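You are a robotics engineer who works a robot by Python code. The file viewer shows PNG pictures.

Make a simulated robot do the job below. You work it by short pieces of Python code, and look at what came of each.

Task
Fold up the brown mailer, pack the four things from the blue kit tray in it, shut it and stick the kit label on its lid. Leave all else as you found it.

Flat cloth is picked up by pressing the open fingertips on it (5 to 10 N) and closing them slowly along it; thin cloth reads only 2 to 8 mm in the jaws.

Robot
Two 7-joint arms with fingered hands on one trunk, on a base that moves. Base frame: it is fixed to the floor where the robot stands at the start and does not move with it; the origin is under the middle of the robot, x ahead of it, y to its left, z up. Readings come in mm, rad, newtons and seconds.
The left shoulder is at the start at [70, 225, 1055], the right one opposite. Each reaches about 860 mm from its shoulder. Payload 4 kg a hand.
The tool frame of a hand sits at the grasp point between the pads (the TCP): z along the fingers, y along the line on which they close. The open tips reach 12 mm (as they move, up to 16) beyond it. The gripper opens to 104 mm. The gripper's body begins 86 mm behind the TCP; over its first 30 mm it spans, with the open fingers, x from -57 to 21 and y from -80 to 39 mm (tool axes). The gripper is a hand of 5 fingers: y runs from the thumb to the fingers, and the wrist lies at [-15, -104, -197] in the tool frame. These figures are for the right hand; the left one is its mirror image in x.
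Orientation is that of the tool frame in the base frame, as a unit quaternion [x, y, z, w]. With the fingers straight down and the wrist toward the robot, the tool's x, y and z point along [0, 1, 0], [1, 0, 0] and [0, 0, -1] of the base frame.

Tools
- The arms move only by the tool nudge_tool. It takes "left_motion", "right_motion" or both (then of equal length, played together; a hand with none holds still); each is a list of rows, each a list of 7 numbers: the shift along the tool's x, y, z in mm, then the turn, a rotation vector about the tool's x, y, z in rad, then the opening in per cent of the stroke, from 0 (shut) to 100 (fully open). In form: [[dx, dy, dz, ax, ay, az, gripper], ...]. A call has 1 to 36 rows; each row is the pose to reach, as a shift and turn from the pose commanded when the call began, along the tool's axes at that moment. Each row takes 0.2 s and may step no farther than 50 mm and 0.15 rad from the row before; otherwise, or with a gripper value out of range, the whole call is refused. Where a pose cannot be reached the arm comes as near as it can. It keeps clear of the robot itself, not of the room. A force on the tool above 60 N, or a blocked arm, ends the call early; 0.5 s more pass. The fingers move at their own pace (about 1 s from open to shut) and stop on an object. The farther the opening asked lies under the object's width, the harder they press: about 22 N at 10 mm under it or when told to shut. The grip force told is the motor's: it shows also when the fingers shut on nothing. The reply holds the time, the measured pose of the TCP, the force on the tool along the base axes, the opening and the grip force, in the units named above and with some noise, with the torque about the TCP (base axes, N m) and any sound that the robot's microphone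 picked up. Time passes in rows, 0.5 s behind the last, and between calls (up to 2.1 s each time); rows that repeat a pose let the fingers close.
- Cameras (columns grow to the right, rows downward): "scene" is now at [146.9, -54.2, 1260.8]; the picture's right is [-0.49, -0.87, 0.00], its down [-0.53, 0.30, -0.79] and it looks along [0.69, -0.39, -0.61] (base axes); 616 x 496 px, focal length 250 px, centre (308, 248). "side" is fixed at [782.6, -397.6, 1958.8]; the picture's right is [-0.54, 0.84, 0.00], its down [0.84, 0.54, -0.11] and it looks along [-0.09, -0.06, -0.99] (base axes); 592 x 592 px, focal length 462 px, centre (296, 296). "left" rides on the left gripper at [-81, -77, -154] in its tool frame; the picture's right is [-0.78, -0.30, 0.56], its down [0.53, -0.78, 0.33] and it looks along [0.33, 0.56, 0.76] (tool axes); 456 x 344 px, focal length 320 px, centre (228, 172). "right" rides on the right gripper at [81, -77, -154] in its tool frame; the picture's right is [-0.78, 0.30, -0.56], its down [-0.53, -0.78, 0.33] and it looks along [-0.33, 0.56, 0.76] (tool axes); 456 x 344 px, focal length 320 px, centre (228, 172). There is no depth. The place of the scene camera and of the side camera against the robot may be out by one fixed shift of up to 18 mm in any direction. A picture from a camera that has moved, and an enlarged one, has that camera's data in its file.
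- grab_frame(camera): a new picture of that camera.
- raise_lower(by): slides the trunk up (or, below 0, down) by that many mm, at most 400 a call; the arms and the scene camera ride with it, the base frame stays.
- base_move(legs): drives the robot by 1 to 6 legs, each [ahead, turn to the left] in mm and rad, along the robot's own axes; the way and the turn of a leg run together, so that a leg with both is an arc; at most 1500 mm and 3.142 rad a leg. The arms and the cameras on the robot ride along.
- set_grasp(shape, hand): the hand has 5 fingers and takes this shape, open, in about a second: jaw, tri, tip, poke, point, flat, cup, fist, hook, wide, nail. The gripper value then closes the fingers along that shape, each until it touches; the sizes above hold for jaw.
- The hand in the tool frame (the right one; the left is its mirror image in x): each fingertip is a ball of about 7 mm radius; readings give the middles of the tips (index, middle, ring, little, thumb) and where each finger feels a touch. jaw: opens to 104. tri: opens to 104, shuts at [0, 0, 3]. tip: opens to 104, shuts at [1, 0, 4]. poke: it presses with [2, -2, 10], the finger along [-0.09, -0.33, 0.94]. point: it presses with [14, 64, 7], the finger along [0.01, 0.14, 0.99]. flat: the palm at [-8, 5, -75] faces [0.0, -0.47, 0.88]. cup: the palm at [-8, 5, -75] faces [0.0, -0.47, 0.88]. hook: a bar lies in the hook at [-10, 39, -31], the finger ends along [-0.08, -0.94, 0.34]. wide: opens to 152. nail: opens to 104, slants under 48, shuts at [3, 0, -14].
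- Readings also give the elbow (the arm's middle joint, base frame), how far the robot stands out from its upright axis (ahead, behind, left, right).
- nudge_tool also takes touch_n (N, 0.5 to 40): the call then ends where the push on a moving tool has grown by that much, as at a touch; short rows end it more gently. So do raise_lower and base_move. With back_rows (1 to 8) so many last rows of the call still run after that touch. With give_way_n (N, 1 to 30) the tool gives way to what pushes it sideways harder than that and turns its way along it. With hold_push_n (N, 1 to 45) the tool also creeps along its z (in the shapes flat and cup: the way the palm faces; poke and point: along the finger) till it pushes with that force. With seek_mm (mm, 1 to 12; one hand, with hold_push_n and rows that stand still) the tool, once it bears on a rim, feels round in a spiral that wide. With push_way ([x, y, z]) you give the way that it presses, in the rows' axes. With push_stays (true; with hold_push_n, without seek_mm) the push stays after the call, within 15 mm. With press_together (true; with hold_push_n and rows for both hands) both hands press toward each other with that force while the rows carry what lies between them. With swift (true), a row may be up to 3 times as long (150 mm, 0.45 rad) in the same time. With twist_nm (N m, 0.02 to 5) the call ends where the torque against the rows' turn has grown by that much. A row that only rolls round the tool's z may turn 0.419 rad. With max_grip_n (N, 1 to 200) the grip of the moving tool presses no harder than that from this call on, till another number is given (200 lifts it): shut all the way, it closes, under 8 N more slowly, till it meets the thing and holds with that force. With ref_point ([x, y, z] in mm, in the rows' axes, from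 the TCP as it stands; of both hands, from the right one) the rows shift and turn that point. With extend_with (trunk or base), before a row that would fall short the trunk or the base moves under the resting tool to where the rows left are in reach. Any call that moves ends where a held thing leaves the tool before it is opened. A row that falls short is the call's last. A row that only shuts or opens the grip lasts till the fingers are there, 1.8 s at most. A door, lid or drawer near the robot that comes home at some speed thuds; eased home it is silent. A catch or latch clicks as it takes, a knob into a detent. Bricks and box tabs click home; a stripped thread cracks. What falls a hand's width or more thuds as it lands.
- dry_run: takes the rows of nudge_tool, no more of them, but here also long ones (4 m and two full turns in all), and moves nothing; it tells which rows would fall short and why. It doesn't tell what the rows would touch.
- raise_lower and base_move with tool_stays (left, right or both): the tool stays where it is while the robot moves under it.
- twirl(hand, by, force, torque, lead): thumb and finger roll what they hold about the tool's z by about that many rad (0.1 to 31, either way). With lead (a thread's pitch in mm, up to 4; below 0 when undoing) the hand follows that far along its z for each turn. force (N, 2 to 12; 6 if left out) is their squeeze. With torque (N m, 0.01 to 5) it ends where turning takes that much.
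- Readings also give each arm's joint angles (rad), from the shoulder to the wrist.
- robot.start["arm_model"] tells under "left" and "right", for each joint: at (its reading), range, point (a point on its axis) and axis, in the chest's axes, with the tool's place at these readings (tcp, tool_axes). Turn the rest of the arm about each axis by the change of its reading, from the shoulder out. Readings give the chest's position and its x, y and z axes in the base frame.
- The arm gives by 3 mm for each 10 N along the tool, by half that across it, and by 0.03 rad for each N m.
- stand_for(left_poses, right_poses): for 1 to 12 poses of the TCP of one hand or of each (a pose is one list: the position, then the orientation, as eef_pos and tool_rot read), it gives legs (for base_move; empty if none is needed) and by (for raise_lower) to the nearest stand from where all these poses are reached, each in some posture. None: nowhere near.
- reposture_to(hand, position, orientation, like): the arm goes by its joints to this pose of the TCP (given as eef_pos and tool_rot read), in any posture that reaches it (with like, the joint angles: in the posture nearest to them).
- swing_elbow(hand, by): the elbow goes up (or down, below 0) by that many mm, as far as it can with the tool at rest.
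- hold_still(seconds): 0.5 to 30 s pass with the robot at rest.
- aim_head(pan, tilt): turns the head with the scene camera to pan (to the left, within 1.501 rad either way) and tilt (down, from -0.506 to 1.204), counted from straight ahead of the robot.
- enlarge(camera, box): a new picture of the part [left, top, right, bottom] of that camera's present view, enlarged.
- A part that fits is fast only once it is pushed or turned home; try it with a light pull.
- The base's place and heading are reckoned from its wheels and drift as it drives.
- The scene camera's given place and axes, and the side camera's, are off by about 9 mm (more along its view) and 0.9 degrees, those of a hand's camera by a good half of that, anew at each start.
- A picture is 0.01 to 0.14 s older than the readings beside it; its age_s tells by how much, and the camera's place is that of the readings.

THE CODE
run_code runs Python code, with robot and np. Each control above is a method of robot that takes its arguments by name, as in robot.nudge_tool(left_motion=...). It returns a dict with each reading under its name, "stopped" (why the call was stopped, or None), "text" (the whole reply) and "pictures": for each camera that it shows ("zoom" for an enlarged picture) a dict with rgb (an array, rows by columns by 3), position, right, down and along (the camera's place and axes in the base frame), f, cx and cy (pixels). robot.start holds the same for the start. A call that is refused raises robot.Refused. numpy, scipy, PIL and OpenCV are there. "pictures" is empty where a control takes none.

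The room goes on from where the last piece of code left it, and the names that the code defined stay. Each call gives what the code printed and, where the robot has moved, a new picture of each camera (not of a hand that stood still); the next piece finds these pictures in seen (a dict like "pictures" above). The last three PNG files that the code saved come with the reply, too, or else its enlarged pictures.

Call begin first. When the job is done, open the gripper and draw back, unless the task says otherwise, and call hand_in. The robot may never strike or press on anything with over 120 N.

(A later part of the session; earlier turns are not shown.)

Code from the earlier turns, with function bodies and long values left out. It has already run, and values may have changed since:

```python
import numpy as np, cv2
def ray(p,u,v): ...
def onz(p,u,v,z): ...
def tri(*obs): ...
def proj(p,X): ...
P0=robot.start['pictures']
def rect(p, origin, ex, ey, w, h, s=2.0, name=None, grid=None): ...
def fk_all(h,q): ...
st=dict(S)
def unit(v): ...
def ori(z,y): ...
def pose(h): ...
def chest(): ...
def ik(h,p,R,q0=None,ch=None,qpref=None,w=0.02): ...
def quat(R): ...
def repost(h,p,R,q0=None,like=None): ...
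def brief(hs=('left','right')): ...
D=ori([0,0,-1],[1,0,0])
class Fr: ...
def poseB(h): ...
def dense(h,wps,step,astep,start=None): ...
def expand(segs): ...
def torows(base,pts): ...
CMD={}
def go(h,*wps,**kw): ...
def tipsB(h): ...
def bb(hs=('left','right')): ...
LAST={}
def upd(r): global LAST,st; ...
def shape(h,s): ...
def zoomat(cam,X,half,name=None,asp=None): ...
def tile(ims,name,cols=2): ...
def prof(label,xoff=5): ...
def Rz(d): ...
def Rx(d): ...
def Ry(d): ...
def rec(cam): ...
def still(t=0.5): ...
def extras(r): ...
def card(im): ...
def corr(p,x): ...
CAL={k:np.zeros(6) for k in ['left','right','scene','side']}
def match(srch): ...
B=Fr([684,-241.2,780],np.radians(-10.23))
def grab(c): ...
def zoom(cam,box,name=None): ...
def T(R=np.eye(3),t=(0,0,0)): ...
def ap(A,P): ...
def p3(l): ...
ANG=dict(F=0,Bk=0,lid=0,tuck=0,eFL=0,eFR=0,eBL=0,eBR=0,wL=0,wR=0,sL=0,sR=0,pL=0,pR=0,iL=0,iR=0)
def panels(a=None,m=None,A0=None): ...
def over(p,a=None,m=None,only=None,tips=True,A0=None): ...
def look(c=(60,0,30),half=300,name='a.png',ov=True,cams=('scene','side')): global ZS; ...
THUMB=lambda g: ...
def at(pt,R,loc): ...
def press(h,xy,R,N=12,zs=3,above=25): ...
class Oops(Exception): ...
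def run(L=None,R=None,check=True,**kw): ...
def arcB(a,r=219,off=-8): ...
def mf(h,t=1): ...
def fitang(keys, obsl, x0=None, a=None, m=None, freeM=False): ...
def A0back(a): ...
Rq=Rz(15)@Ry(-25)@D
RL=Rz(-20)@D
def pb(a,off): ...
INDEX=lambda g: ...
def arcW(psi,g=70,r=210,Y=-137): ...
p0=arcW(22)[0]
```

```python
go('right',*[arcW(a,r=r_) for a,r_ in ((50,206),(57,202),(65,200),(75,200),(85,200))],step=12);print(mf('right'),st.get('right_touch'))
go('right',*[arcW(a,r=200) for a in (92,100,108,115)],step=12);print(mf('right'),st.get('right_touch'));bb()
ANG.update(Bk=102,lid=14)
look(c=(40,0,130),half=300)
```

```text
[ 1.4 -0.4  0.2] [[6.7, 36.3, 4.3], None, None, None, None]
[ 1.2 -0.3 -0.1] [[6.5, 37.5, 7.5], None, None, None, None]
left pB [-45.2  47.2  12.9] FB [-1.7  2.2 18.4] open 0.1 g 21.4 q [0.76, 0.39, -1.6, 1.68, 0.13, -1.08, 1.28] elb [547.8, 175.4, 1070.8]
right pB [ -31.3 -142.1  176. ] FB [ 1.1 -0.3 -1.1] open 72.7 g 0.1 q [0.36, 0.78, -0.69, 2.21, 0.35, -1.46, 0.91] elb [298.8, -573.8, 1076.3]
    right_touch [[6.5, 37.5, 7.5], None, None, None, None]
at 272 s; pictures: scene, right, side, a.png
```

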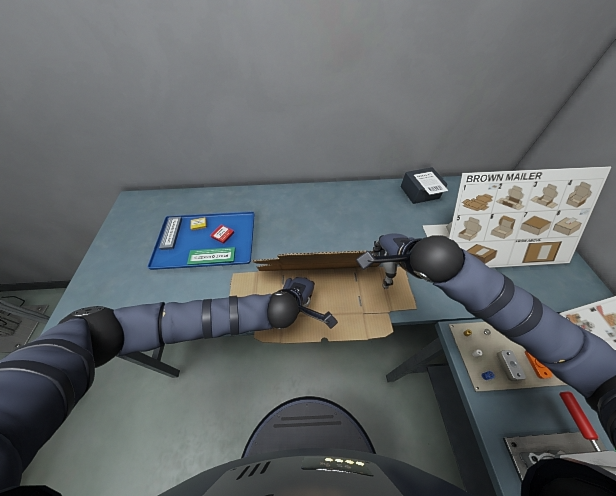

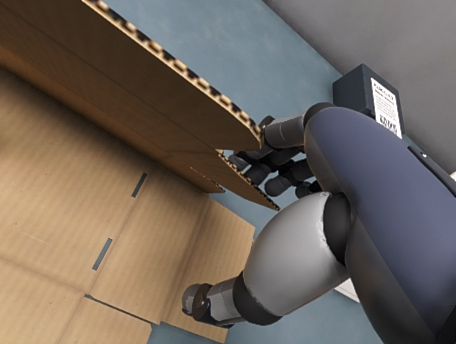

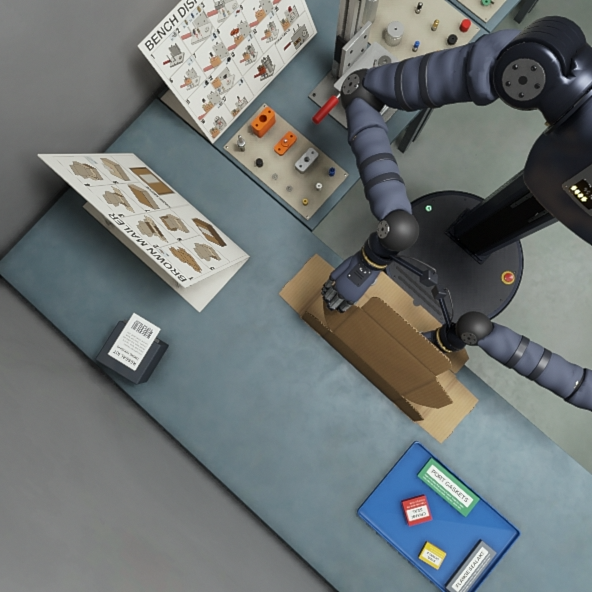

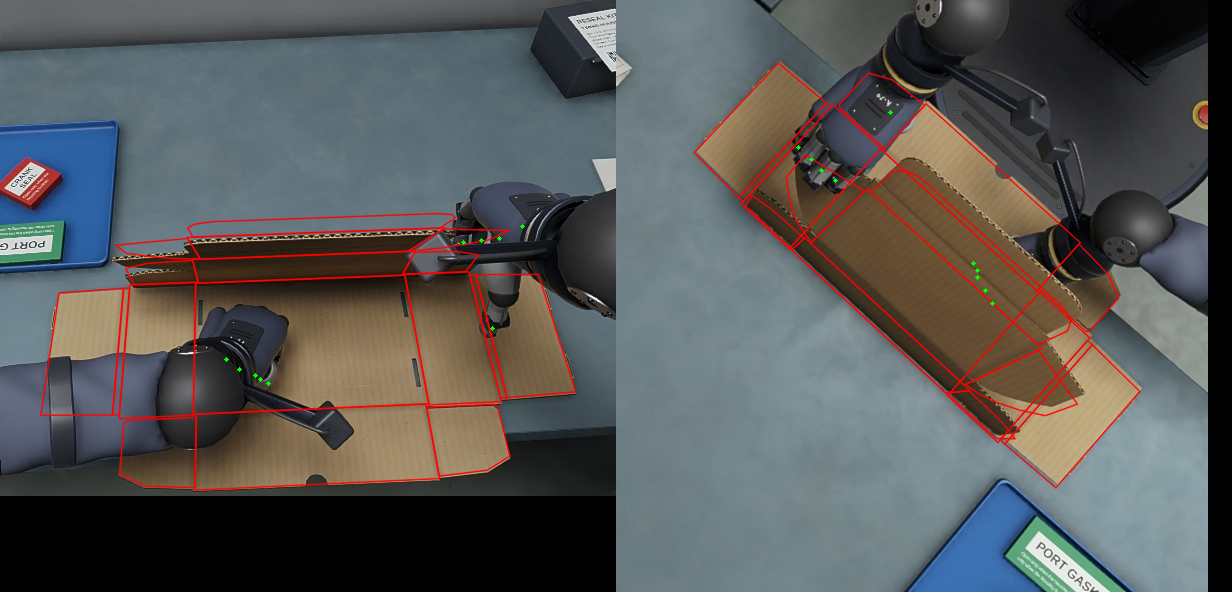

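```python
go('right',*[arcW(a,r=200) for a in (105,95,85,78,72)],step=12);still(2)
ANG.update(Bk=82,lid=0)
look(c=(60,0,130),half=260)
```

```text
at 277 s; pictures: scene, right, side, a.png
```

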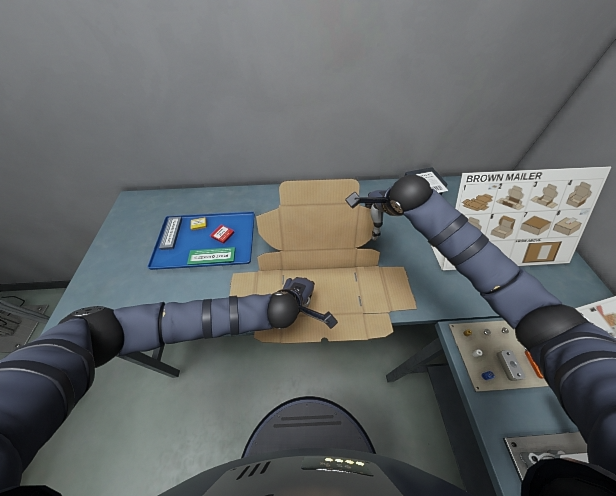

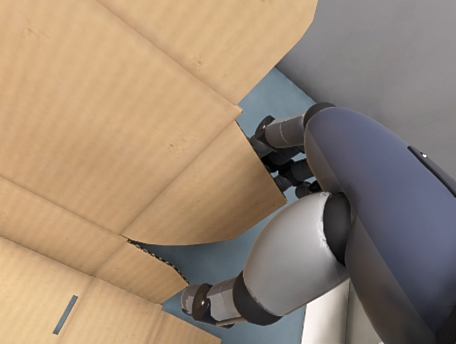

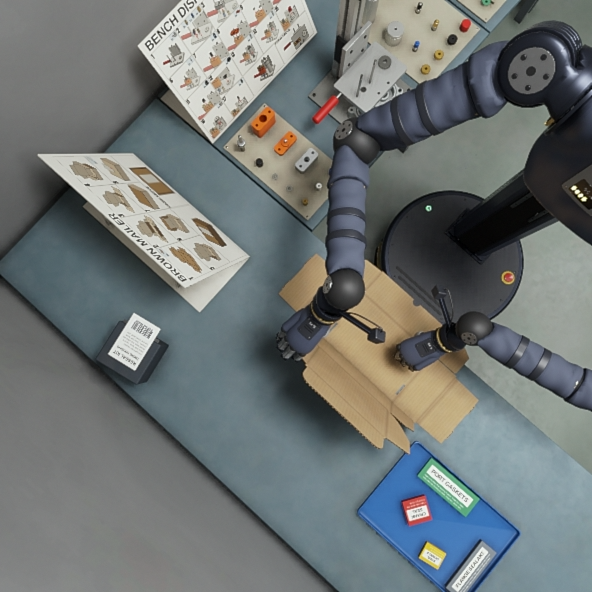

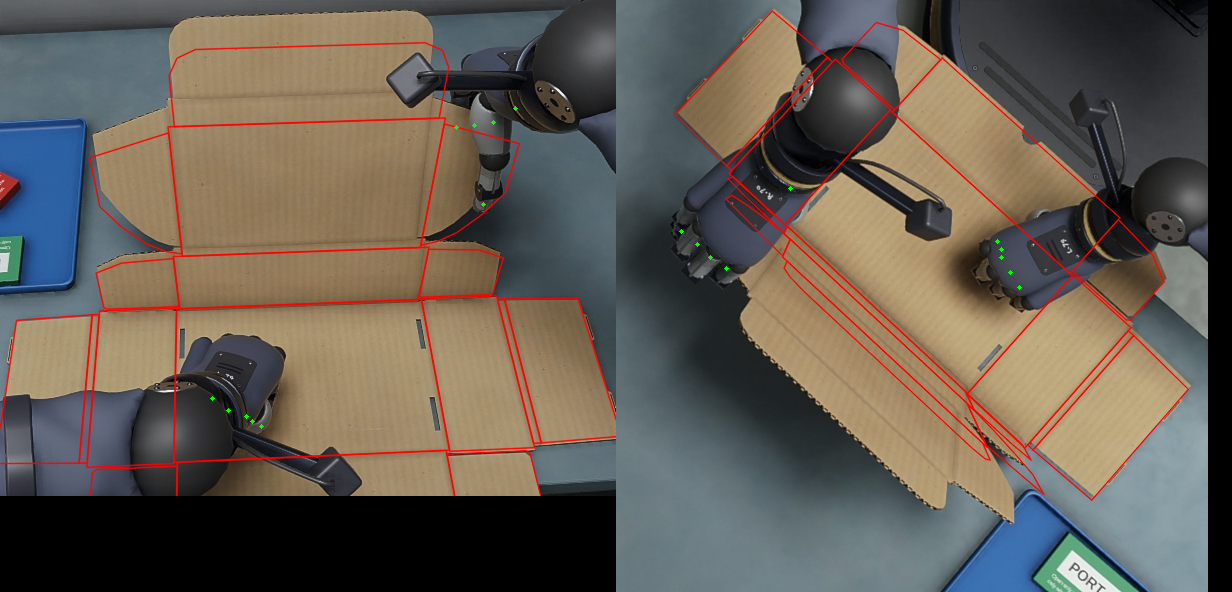

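```python
go('right',*[arcW(a,r=202) for a in (66,60,54)],step=12);still(2);print(LAST.get('right_touch'))
ANG.update(Bk=65,lid=0)
look(c=(100,0,130),half=260)
```

```text
None
at 280 s; pictures: scene, right, side, a.png
```

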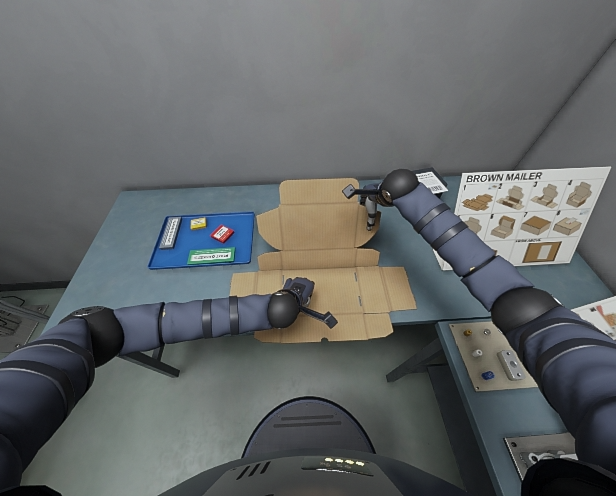

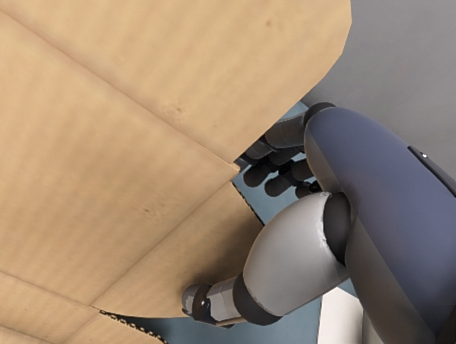

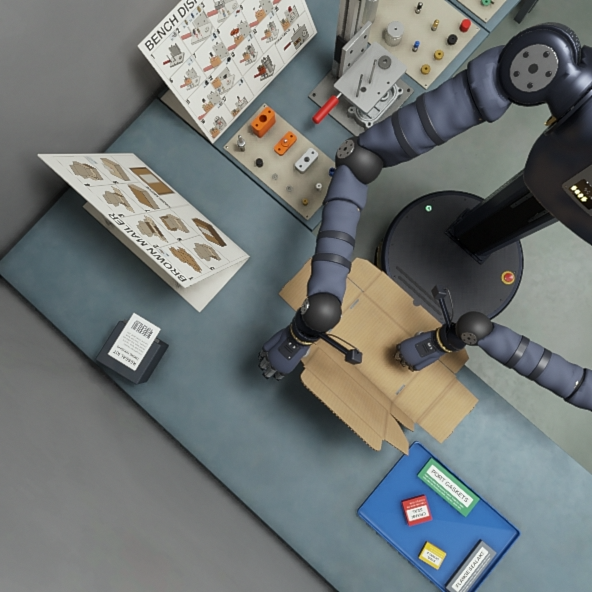

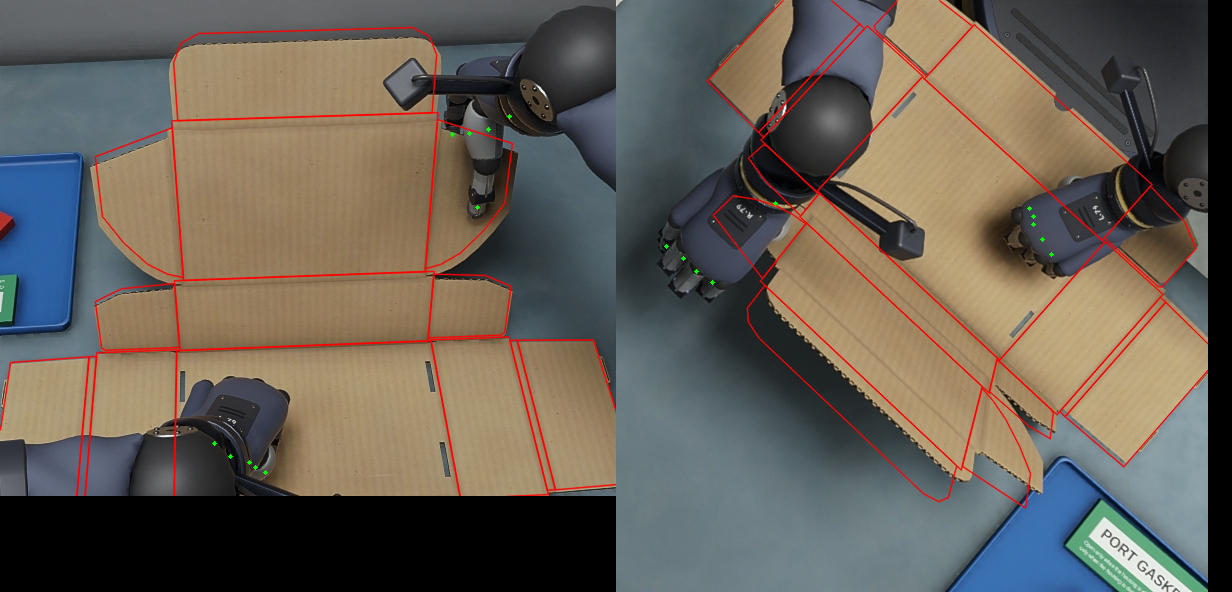

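```python
def press(h,xy,R,N=15,zs=3,above=22,g=0):
    go(h,([xy[0],xy[1],zs+above],R,g))
    r=go(h,([xy[0],xy[1],zs],R,g),touch_n=2.5,step=4)
    way=(poseB(h)[1].T@[0,0,-1]).tolist()
    r=upd(robot.nudge_tool(**{h+'_motion':[[0,0,0,0,0,0,g]]*6},hold_push_n=N,push_stays=True,push_way=way));extras(r);CMD.pop(h,None);bb(h)
def lift(h,dz=30,g=None,step=10):
    p,R=poseB(h);return go(h,(p+[0,0,dz],R,g),step=step)
lift('left',25)
RL=Rz(-15)@Ry(-35)@D
press('left',(-55,40),RL,N=16)
go('right',*[arcW(a,r=200) for a in (60,70,80,90,100,110,120,128,135)],step=14);print(mf('right'),LAST.get('right_touch'));bb()
ANG.update(Bk=126,lid=13)
look(c=(20,0,80),half=260)
```

```text
>> stopped in row 6 (left hand): the force on the tool changed by as much as was asked; the commanded pose now lies on the row's line, as far along as the tool got
left pB [-55.7  40.1   9.9] FB [-3.   2.7 15.4] open 0.1 g 5.0 q [0.47, 0.39, -1.65, 1.58, -0.93, -1.13, 1.85] elb [474.7, 189.8, 1018.9]
    left_touch [None, None, [31.7, -3.6, 7.1], None, [1.1, 2.3, 5.2]]
[ 1.  -0.   0.5] [[5.8, 39.1, 7.7], None, None, None, None]
left pB [-55.6  40.1  10. ] FB [-2.1  3.1 15.3] open 0.1 g 5.0 q [0.47, 0.39, -1.65, 1.58, -0.92, -1.13, 1.85] elb [474.7, 189.8, 1018.9]
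    left_touch [None, None, [31.5, -3.3, 7.0], None, [1.9, 2.1, 5.0]]
right pB [ -83.5 -142.2  141.5] FB [ 0.8 -0.2  0.3] open 72.5 g 0.1 q [0.15, 0.83, -0.69, 2.31, 0.2, -1.4, 0.98] elb [249.8, -575.7, 1070.9]
    right_touch [[5.8, 39.1, 7.7], None, None, None, None]
at 292 s; pictures: scene, right, left, side, a.png
```

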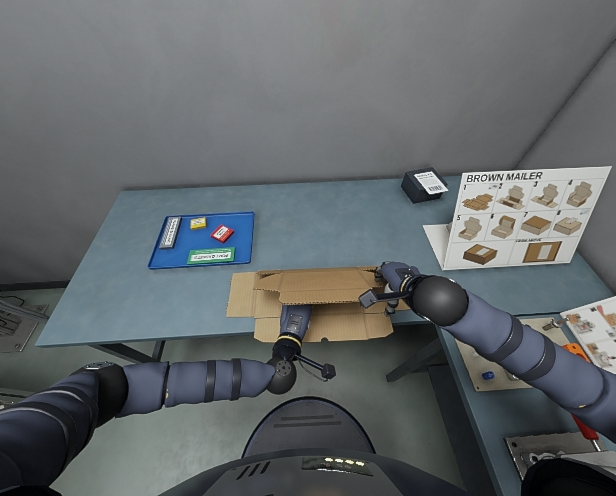

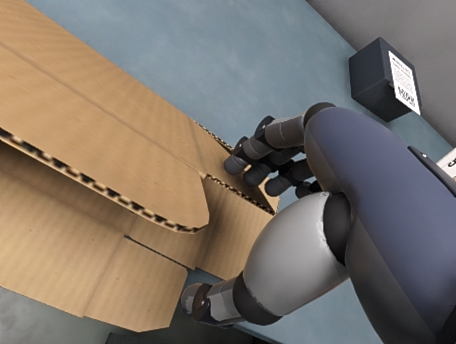

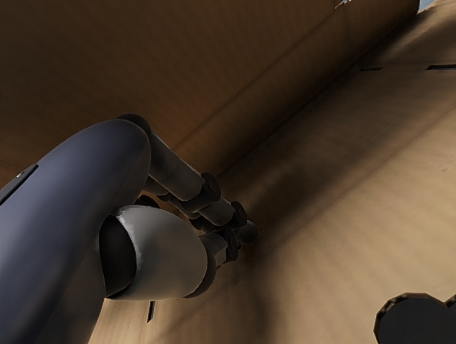

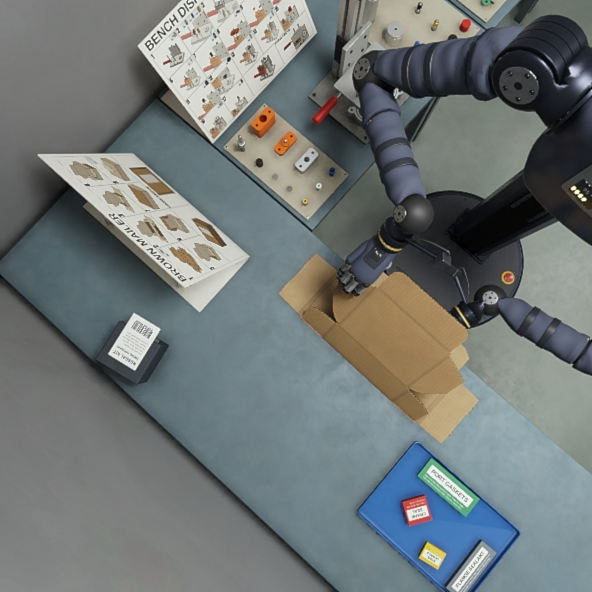

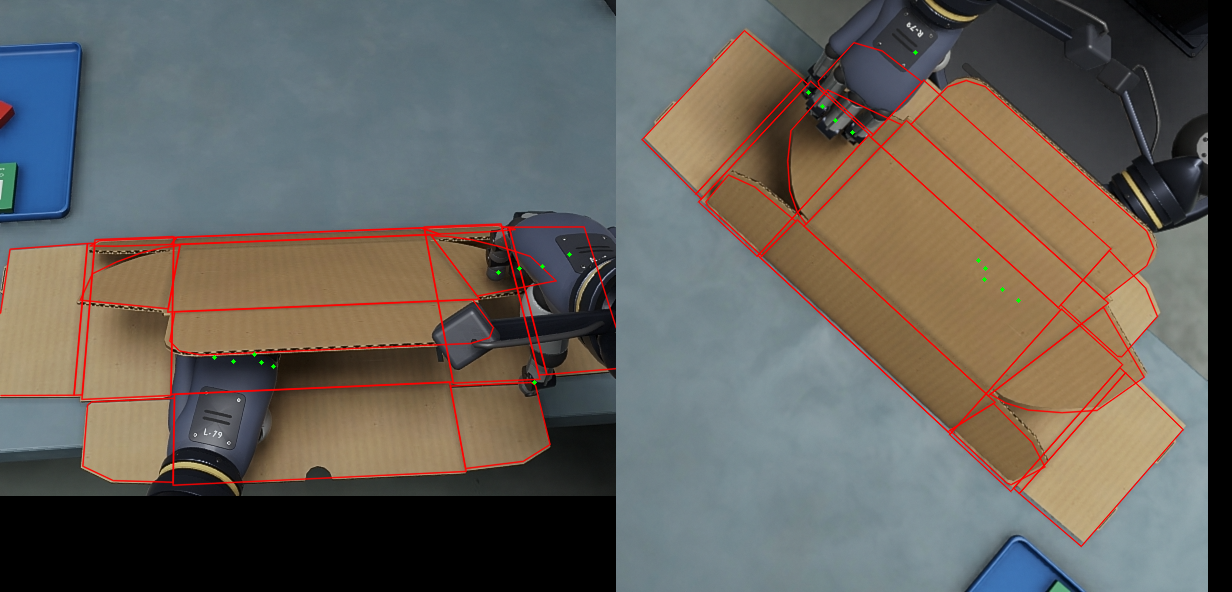

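```python
go('right',*[arcW(a,r=200) for a in (125,115,105,95,87,80,76)],step=16);still(2);print(LAST.get('right_touch'))
ANG.update(Bk=88,lid=0)
look(c=(60,0,130),half=260)
```

```text
None
at 298 s; pictures: scene, right, side, a.png
```

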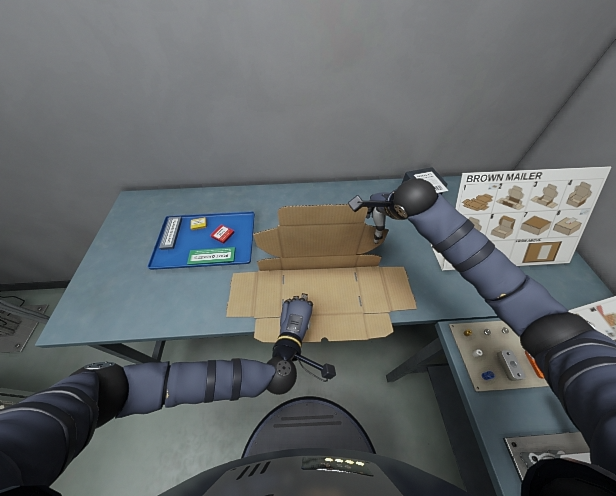

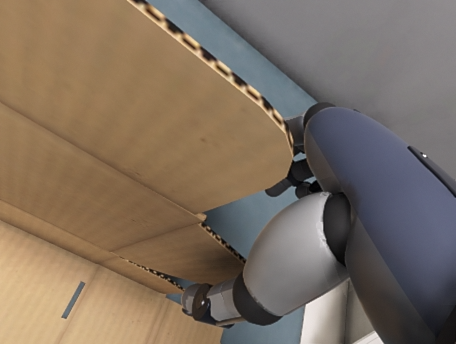

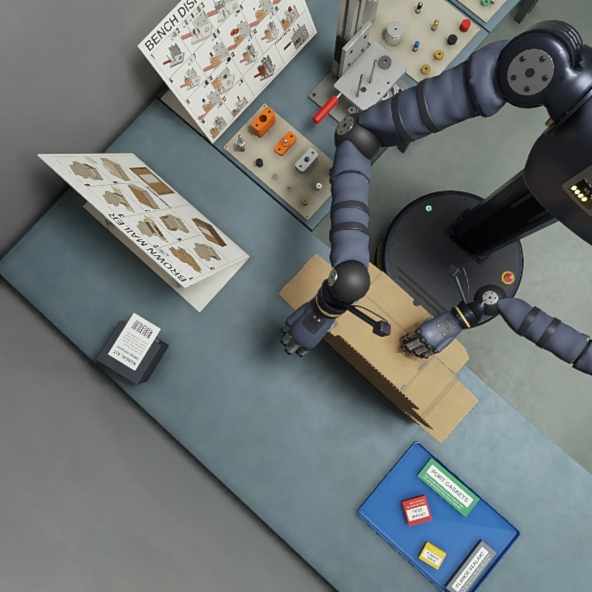

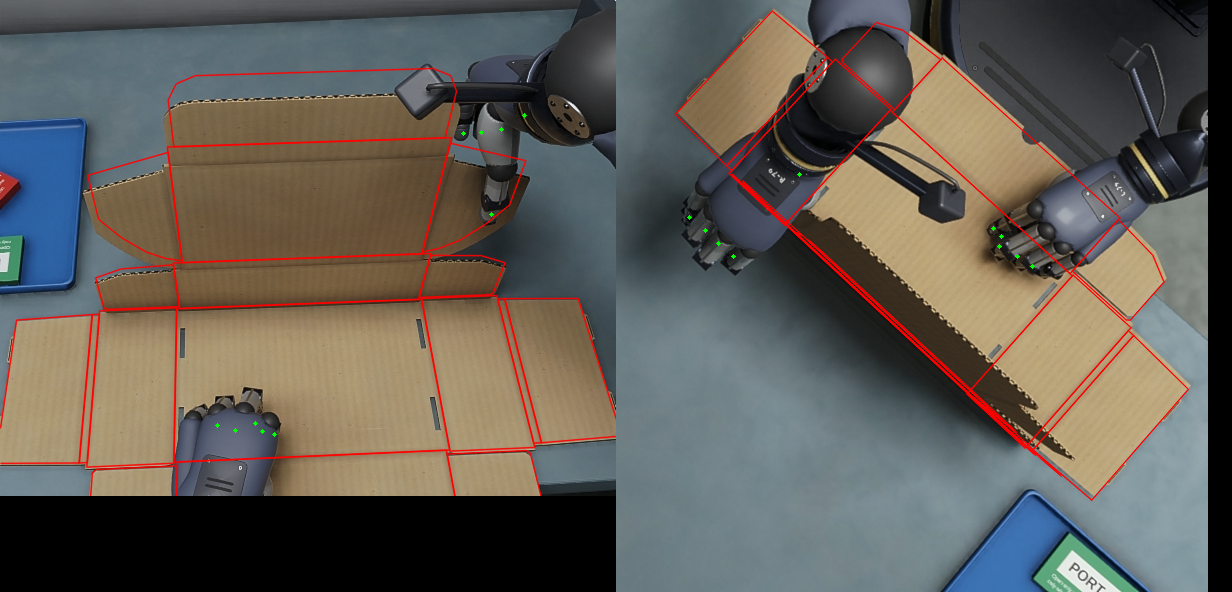

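```python
CAL['side'][:3]+=np.stack([P0['side']['right'],P0['side']['down'],P0['side']['along']],0)@(B.R@[3,0,0])
look(c=(60,0,130),half=260)
Z1=dict(ZS)
fitang(['Bk','lid'],[(ZS['scene'],'wL',4,84,190),(ZS['side'],'wL',4,458,459),(ZS['scene'],'eBL',3,97,283),(ZS['scene'],'lid',2,164,169)])
still(20)
ANG.update(Bk=94,lid=0)
look(c=(60,0,130),half=260)
```

```text
{'Bk': 86.0, 'lid': 8.9} [] res [ 14.2  34.4 -25.8  -1.8  -1.2  -6.8   2.9  -6.6]
at 318 s; pictures: scene, side, a.png
```

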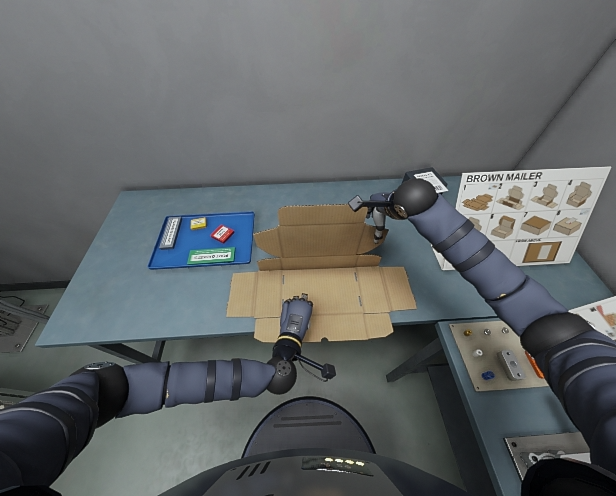

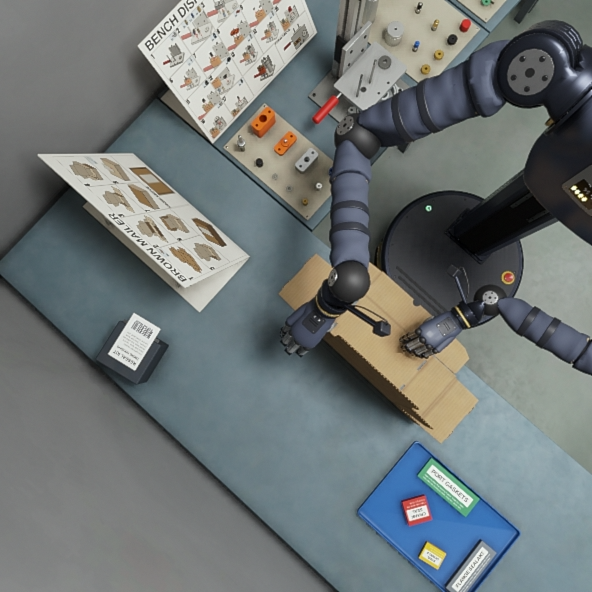

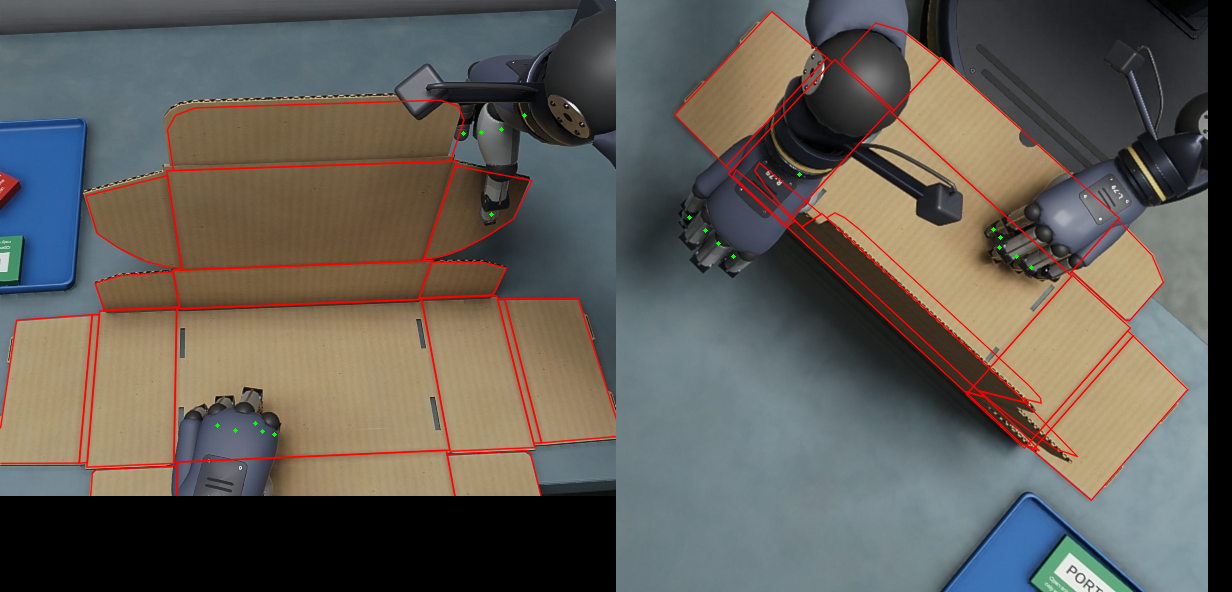

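```python
def arcWb(psi,g=70,r=185,Y=-140):
    d=np.array([np.cos(np.radians(psi)),0,np.sin(np.radians(psi))]);n=np.array([d[2],0,-d[0]])
    return (at(np.array([83,Y,1.5])+r*d-8.5*n,D,THUMB(g)),D,g)
def lidang():
    # angle of the lid's left wing tip from the side camera: search best edge overlay
    z=zoomat('side',(83,100,200),130);return z
ims=[]
for tgt in [70,58]:
    go('right',*[arcWb(a) for a in np.linspace(93,tgt,5)],step=14);print(mf('right'))
    go('right',*[arcWb(a) for a in np.linspace(tgt,97,5)],step=14);still(1)
    z=lidang();ims.append(over(z,dict(Bk=90),only=['wL','tuck','Bk','eBL'],tips=False))
tile(ims,'a.png')
```

```text
[-0.1  0.1 -0.1]
[-0.5  0.1 -0.1]
at 333 s; pictures: scene, right, side, a.png
```

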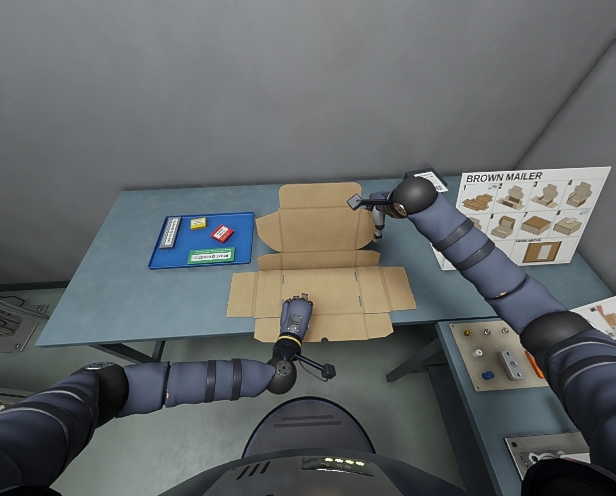

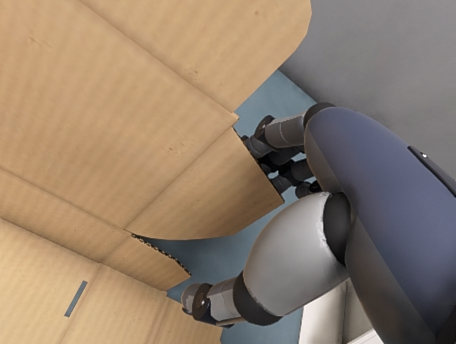

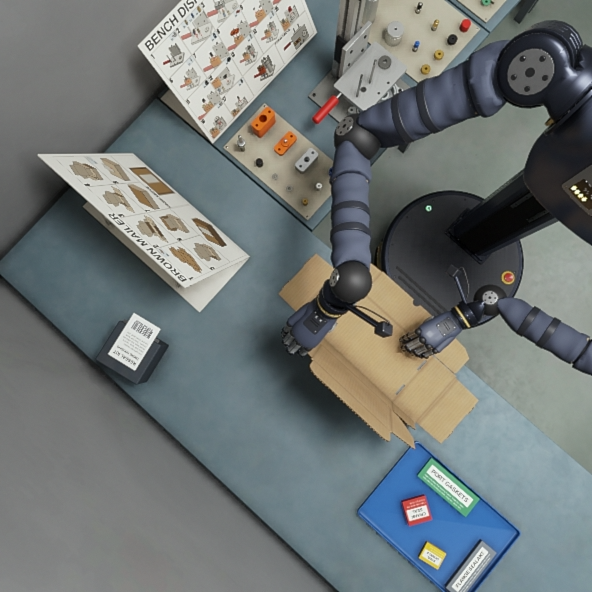

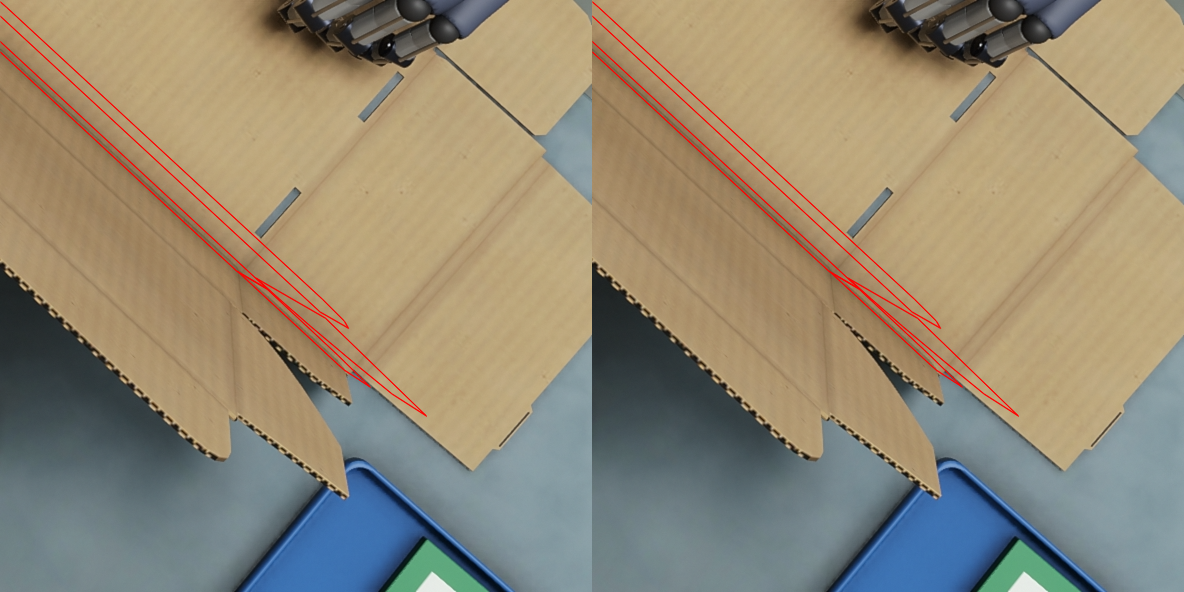

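```python
def overs(z,key,vals,only):
    im=np.ascontiguousarray(z['rgb']).copy()
    for v,col in zip(vals,[(255,0,0),(0,255,0),(0,0,255),(255,255,0),(255,0,255)]):
        for k,(A,P) in panels({key:v}).items():
            if k in only: cv2.polylines(im,[np.round((proj(z,B.w(ap(A,P)))-.5)*16).astype(np.int32)],True,col,1,cv2.LINE_AA,4)
    return im
ims=[]
for tgt in [90,100,110]:
    go('right',*[arcW(a,r=200) for a in np.linspace(76,tgt,5)],step=14);print(mf('right'))
    go('right',*[arcW(a,r=200) for a in np.linspace(tgt,74,5)],step=14);still(1)
    ims.append(overs(lidang(),'Bk',[80,85,90],['wL']))
tile(ims,'a.png',3)
```

```text
[ 0.2  0.1 -0. ]
[ 0.2  0.  -0.1]
[ 0.7 -0.2  0.1]
at 352 s; pictures: scene, right, side, a.png
```

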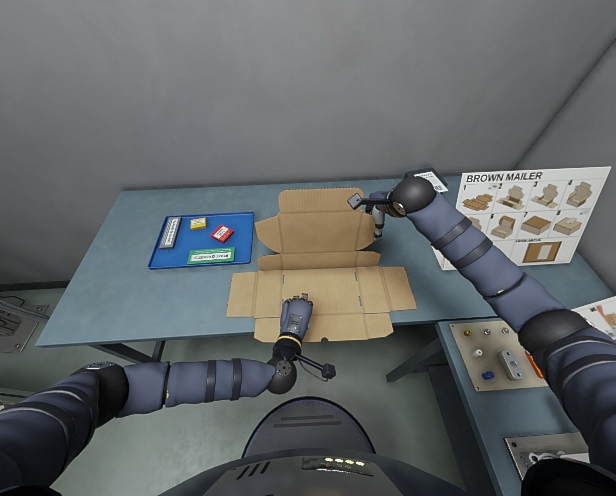

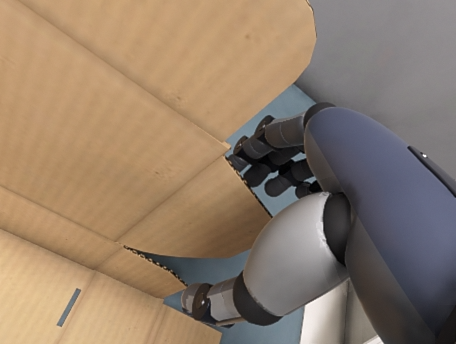

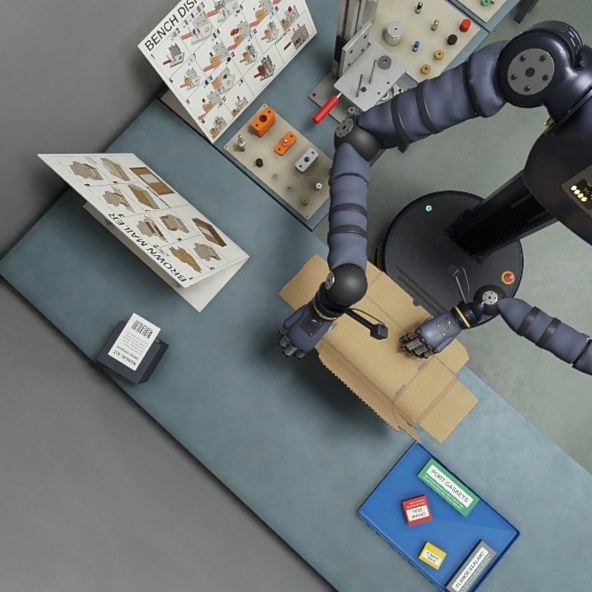

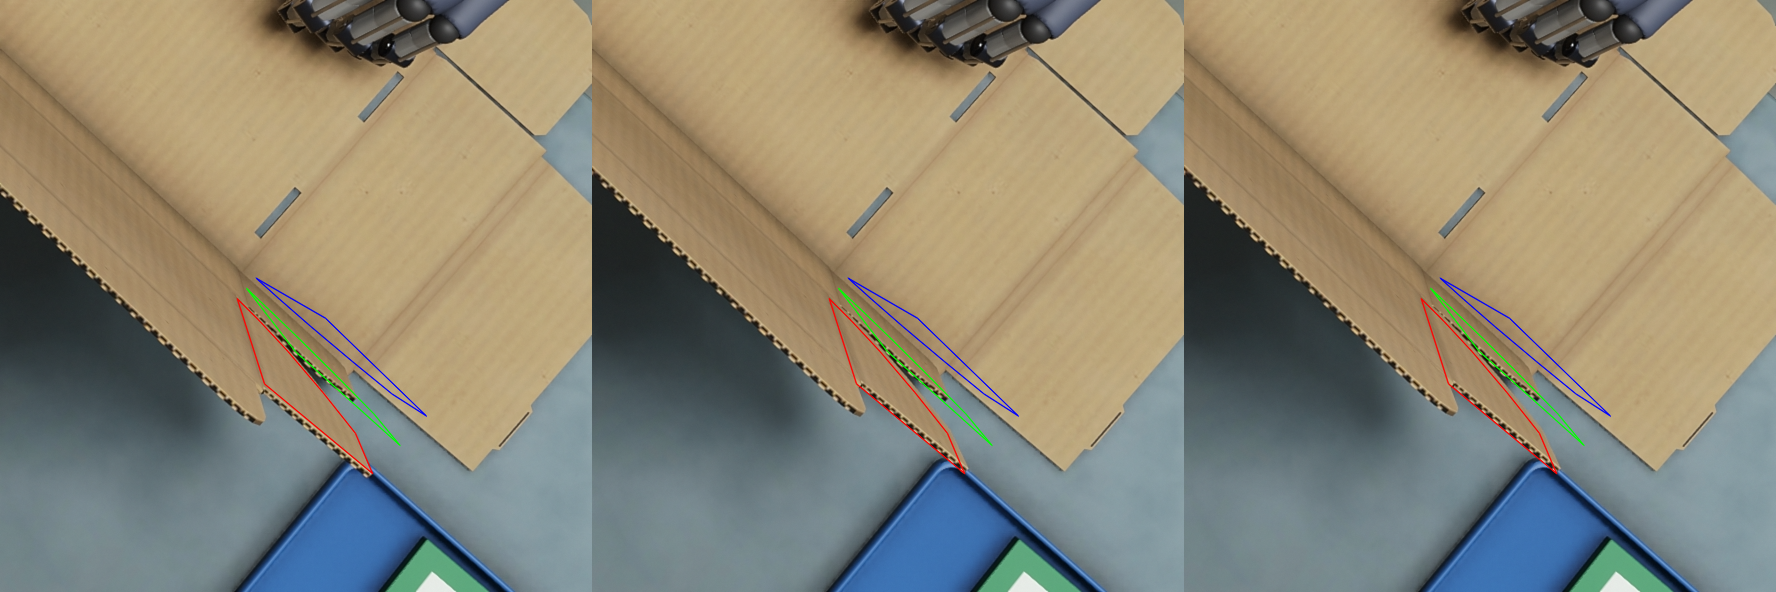

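```python
ims=[]
for tgt in [124,130]:
    go('right',*[arcW(a,r=200) for a in np.linspace(76,tgt,7)],step=16);print(mf('right'))
    go('right',*[arcW(a,r=200) for a in np.linspace(tgt,76,7)],step=16);still(1)
    ims.append(overs(lidang(),'Bk',[80,85,90],['wL']))
tile(ims,'a.png',2)
```

```text
[0.6 0.2 0.2]
[ 1.  -0.1  0.5]
at 369 s; pictures: scene, right, side, a.png
```

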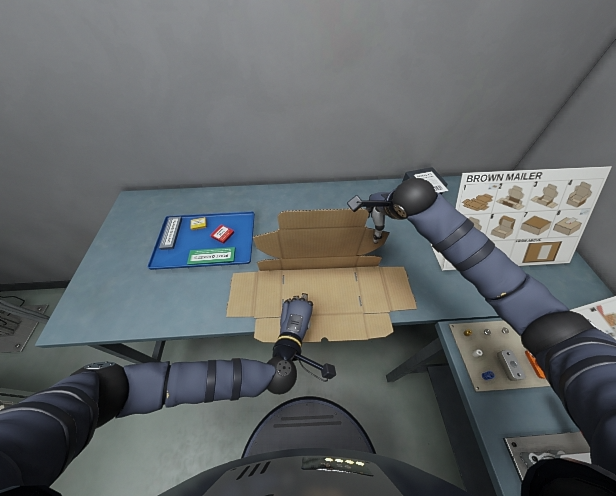

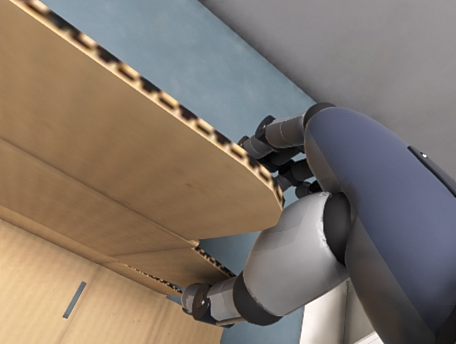

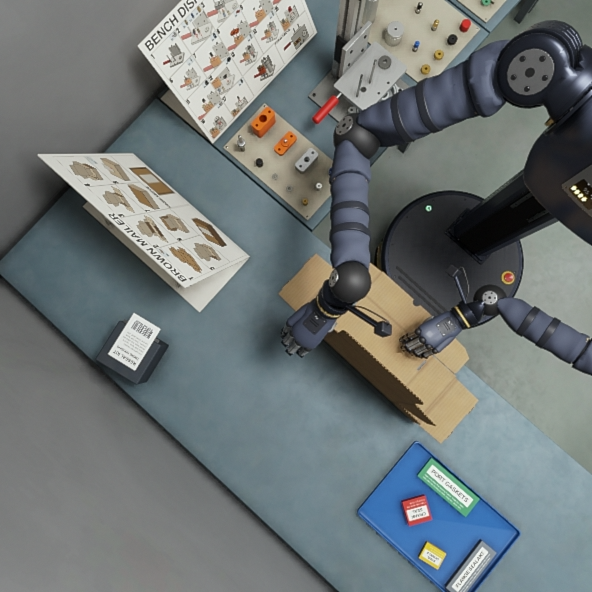

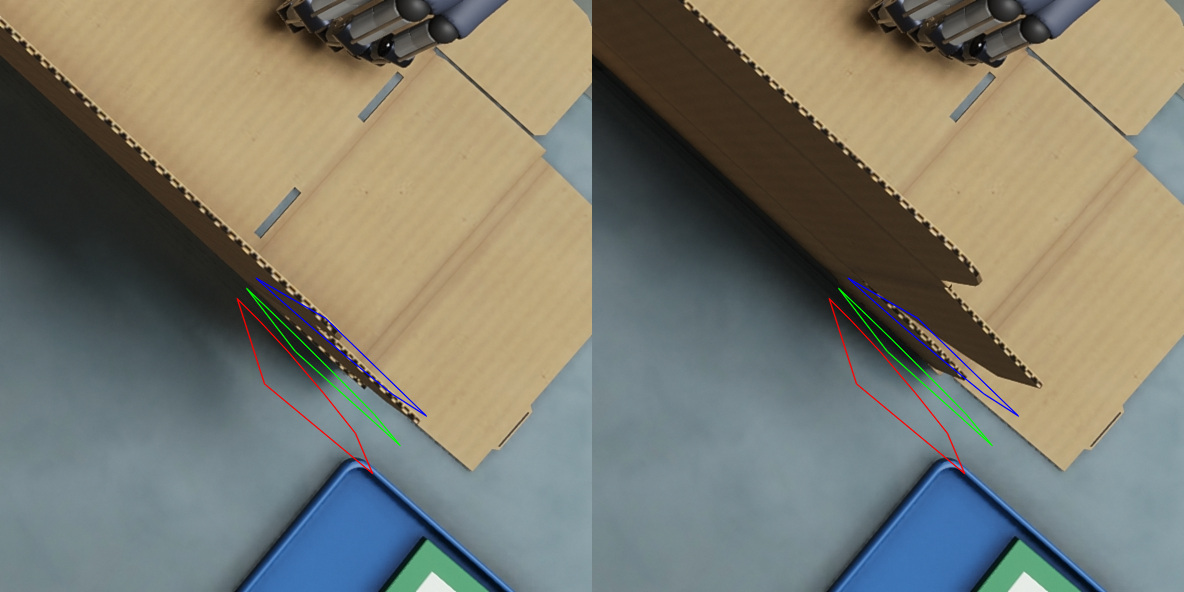

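```python
ims=[]
for tgt in [86,82]:
    go('right',*[arcWb(a) for a in np.linspace(97,tgt,4)],step=10);still(.5)
    go('right',*[arcWb(a) for a in np.linspace(tgt,100,4)],step=10);still(1)
    ims.append(overs(lidang(),'Bk',[80,85,90],['wL']))
tile(ims,'a.png',2)
```

```text
at 379 s; pictures: scene, right, side, a.png
```

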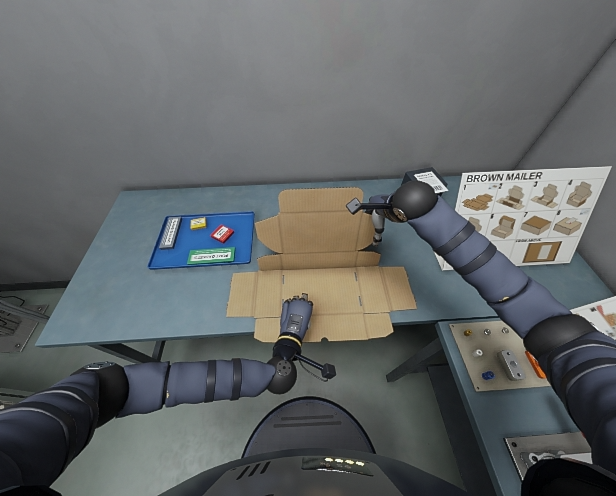

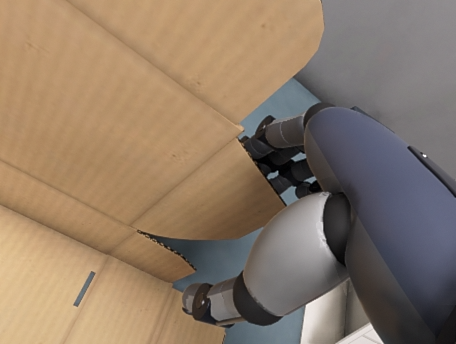

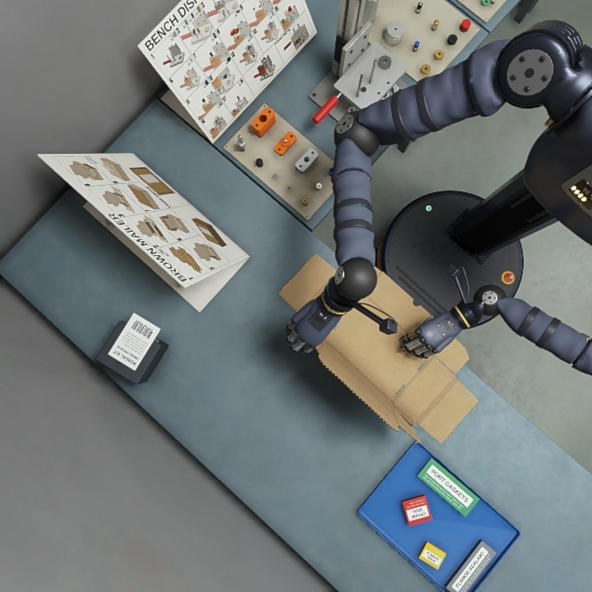

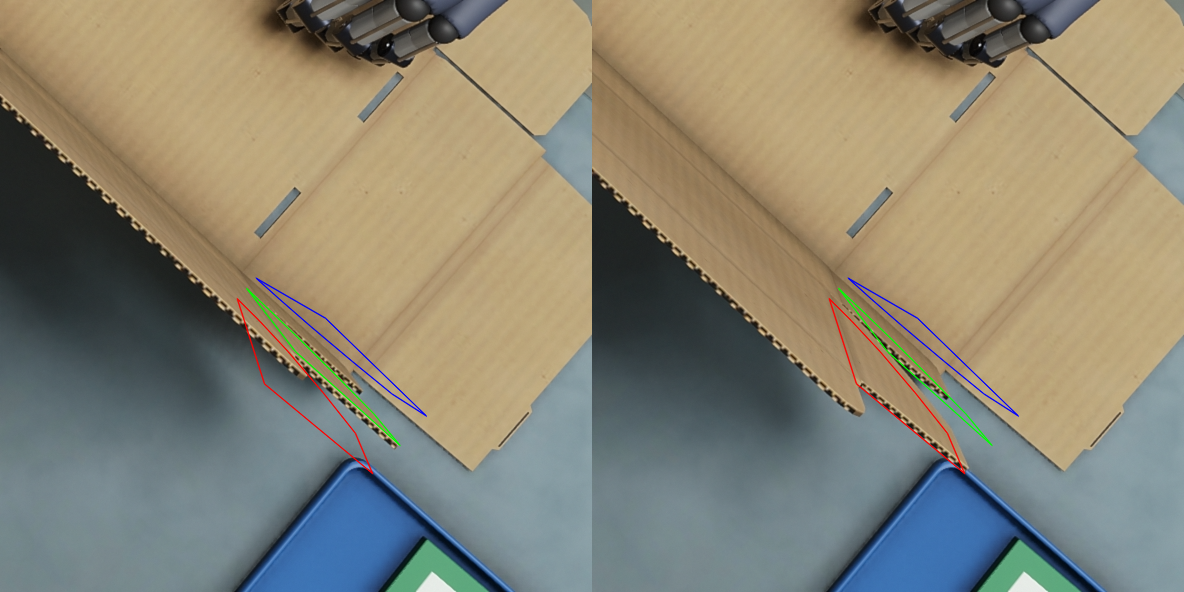

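```python
go('right',*[arcW(a,r=200) for a in np.linspace(80,89,4)],step=8);still(.5)
go('right',*[arcW(a,r=200) for a in np.linspace(89,78,3)],step=10);still(1)
tile([overs(lidang(),'Bk',[80,85,90],['wL'])],'a.png',1)
```

```text
at 383 s; pictures: scene, right, side, a.png
```

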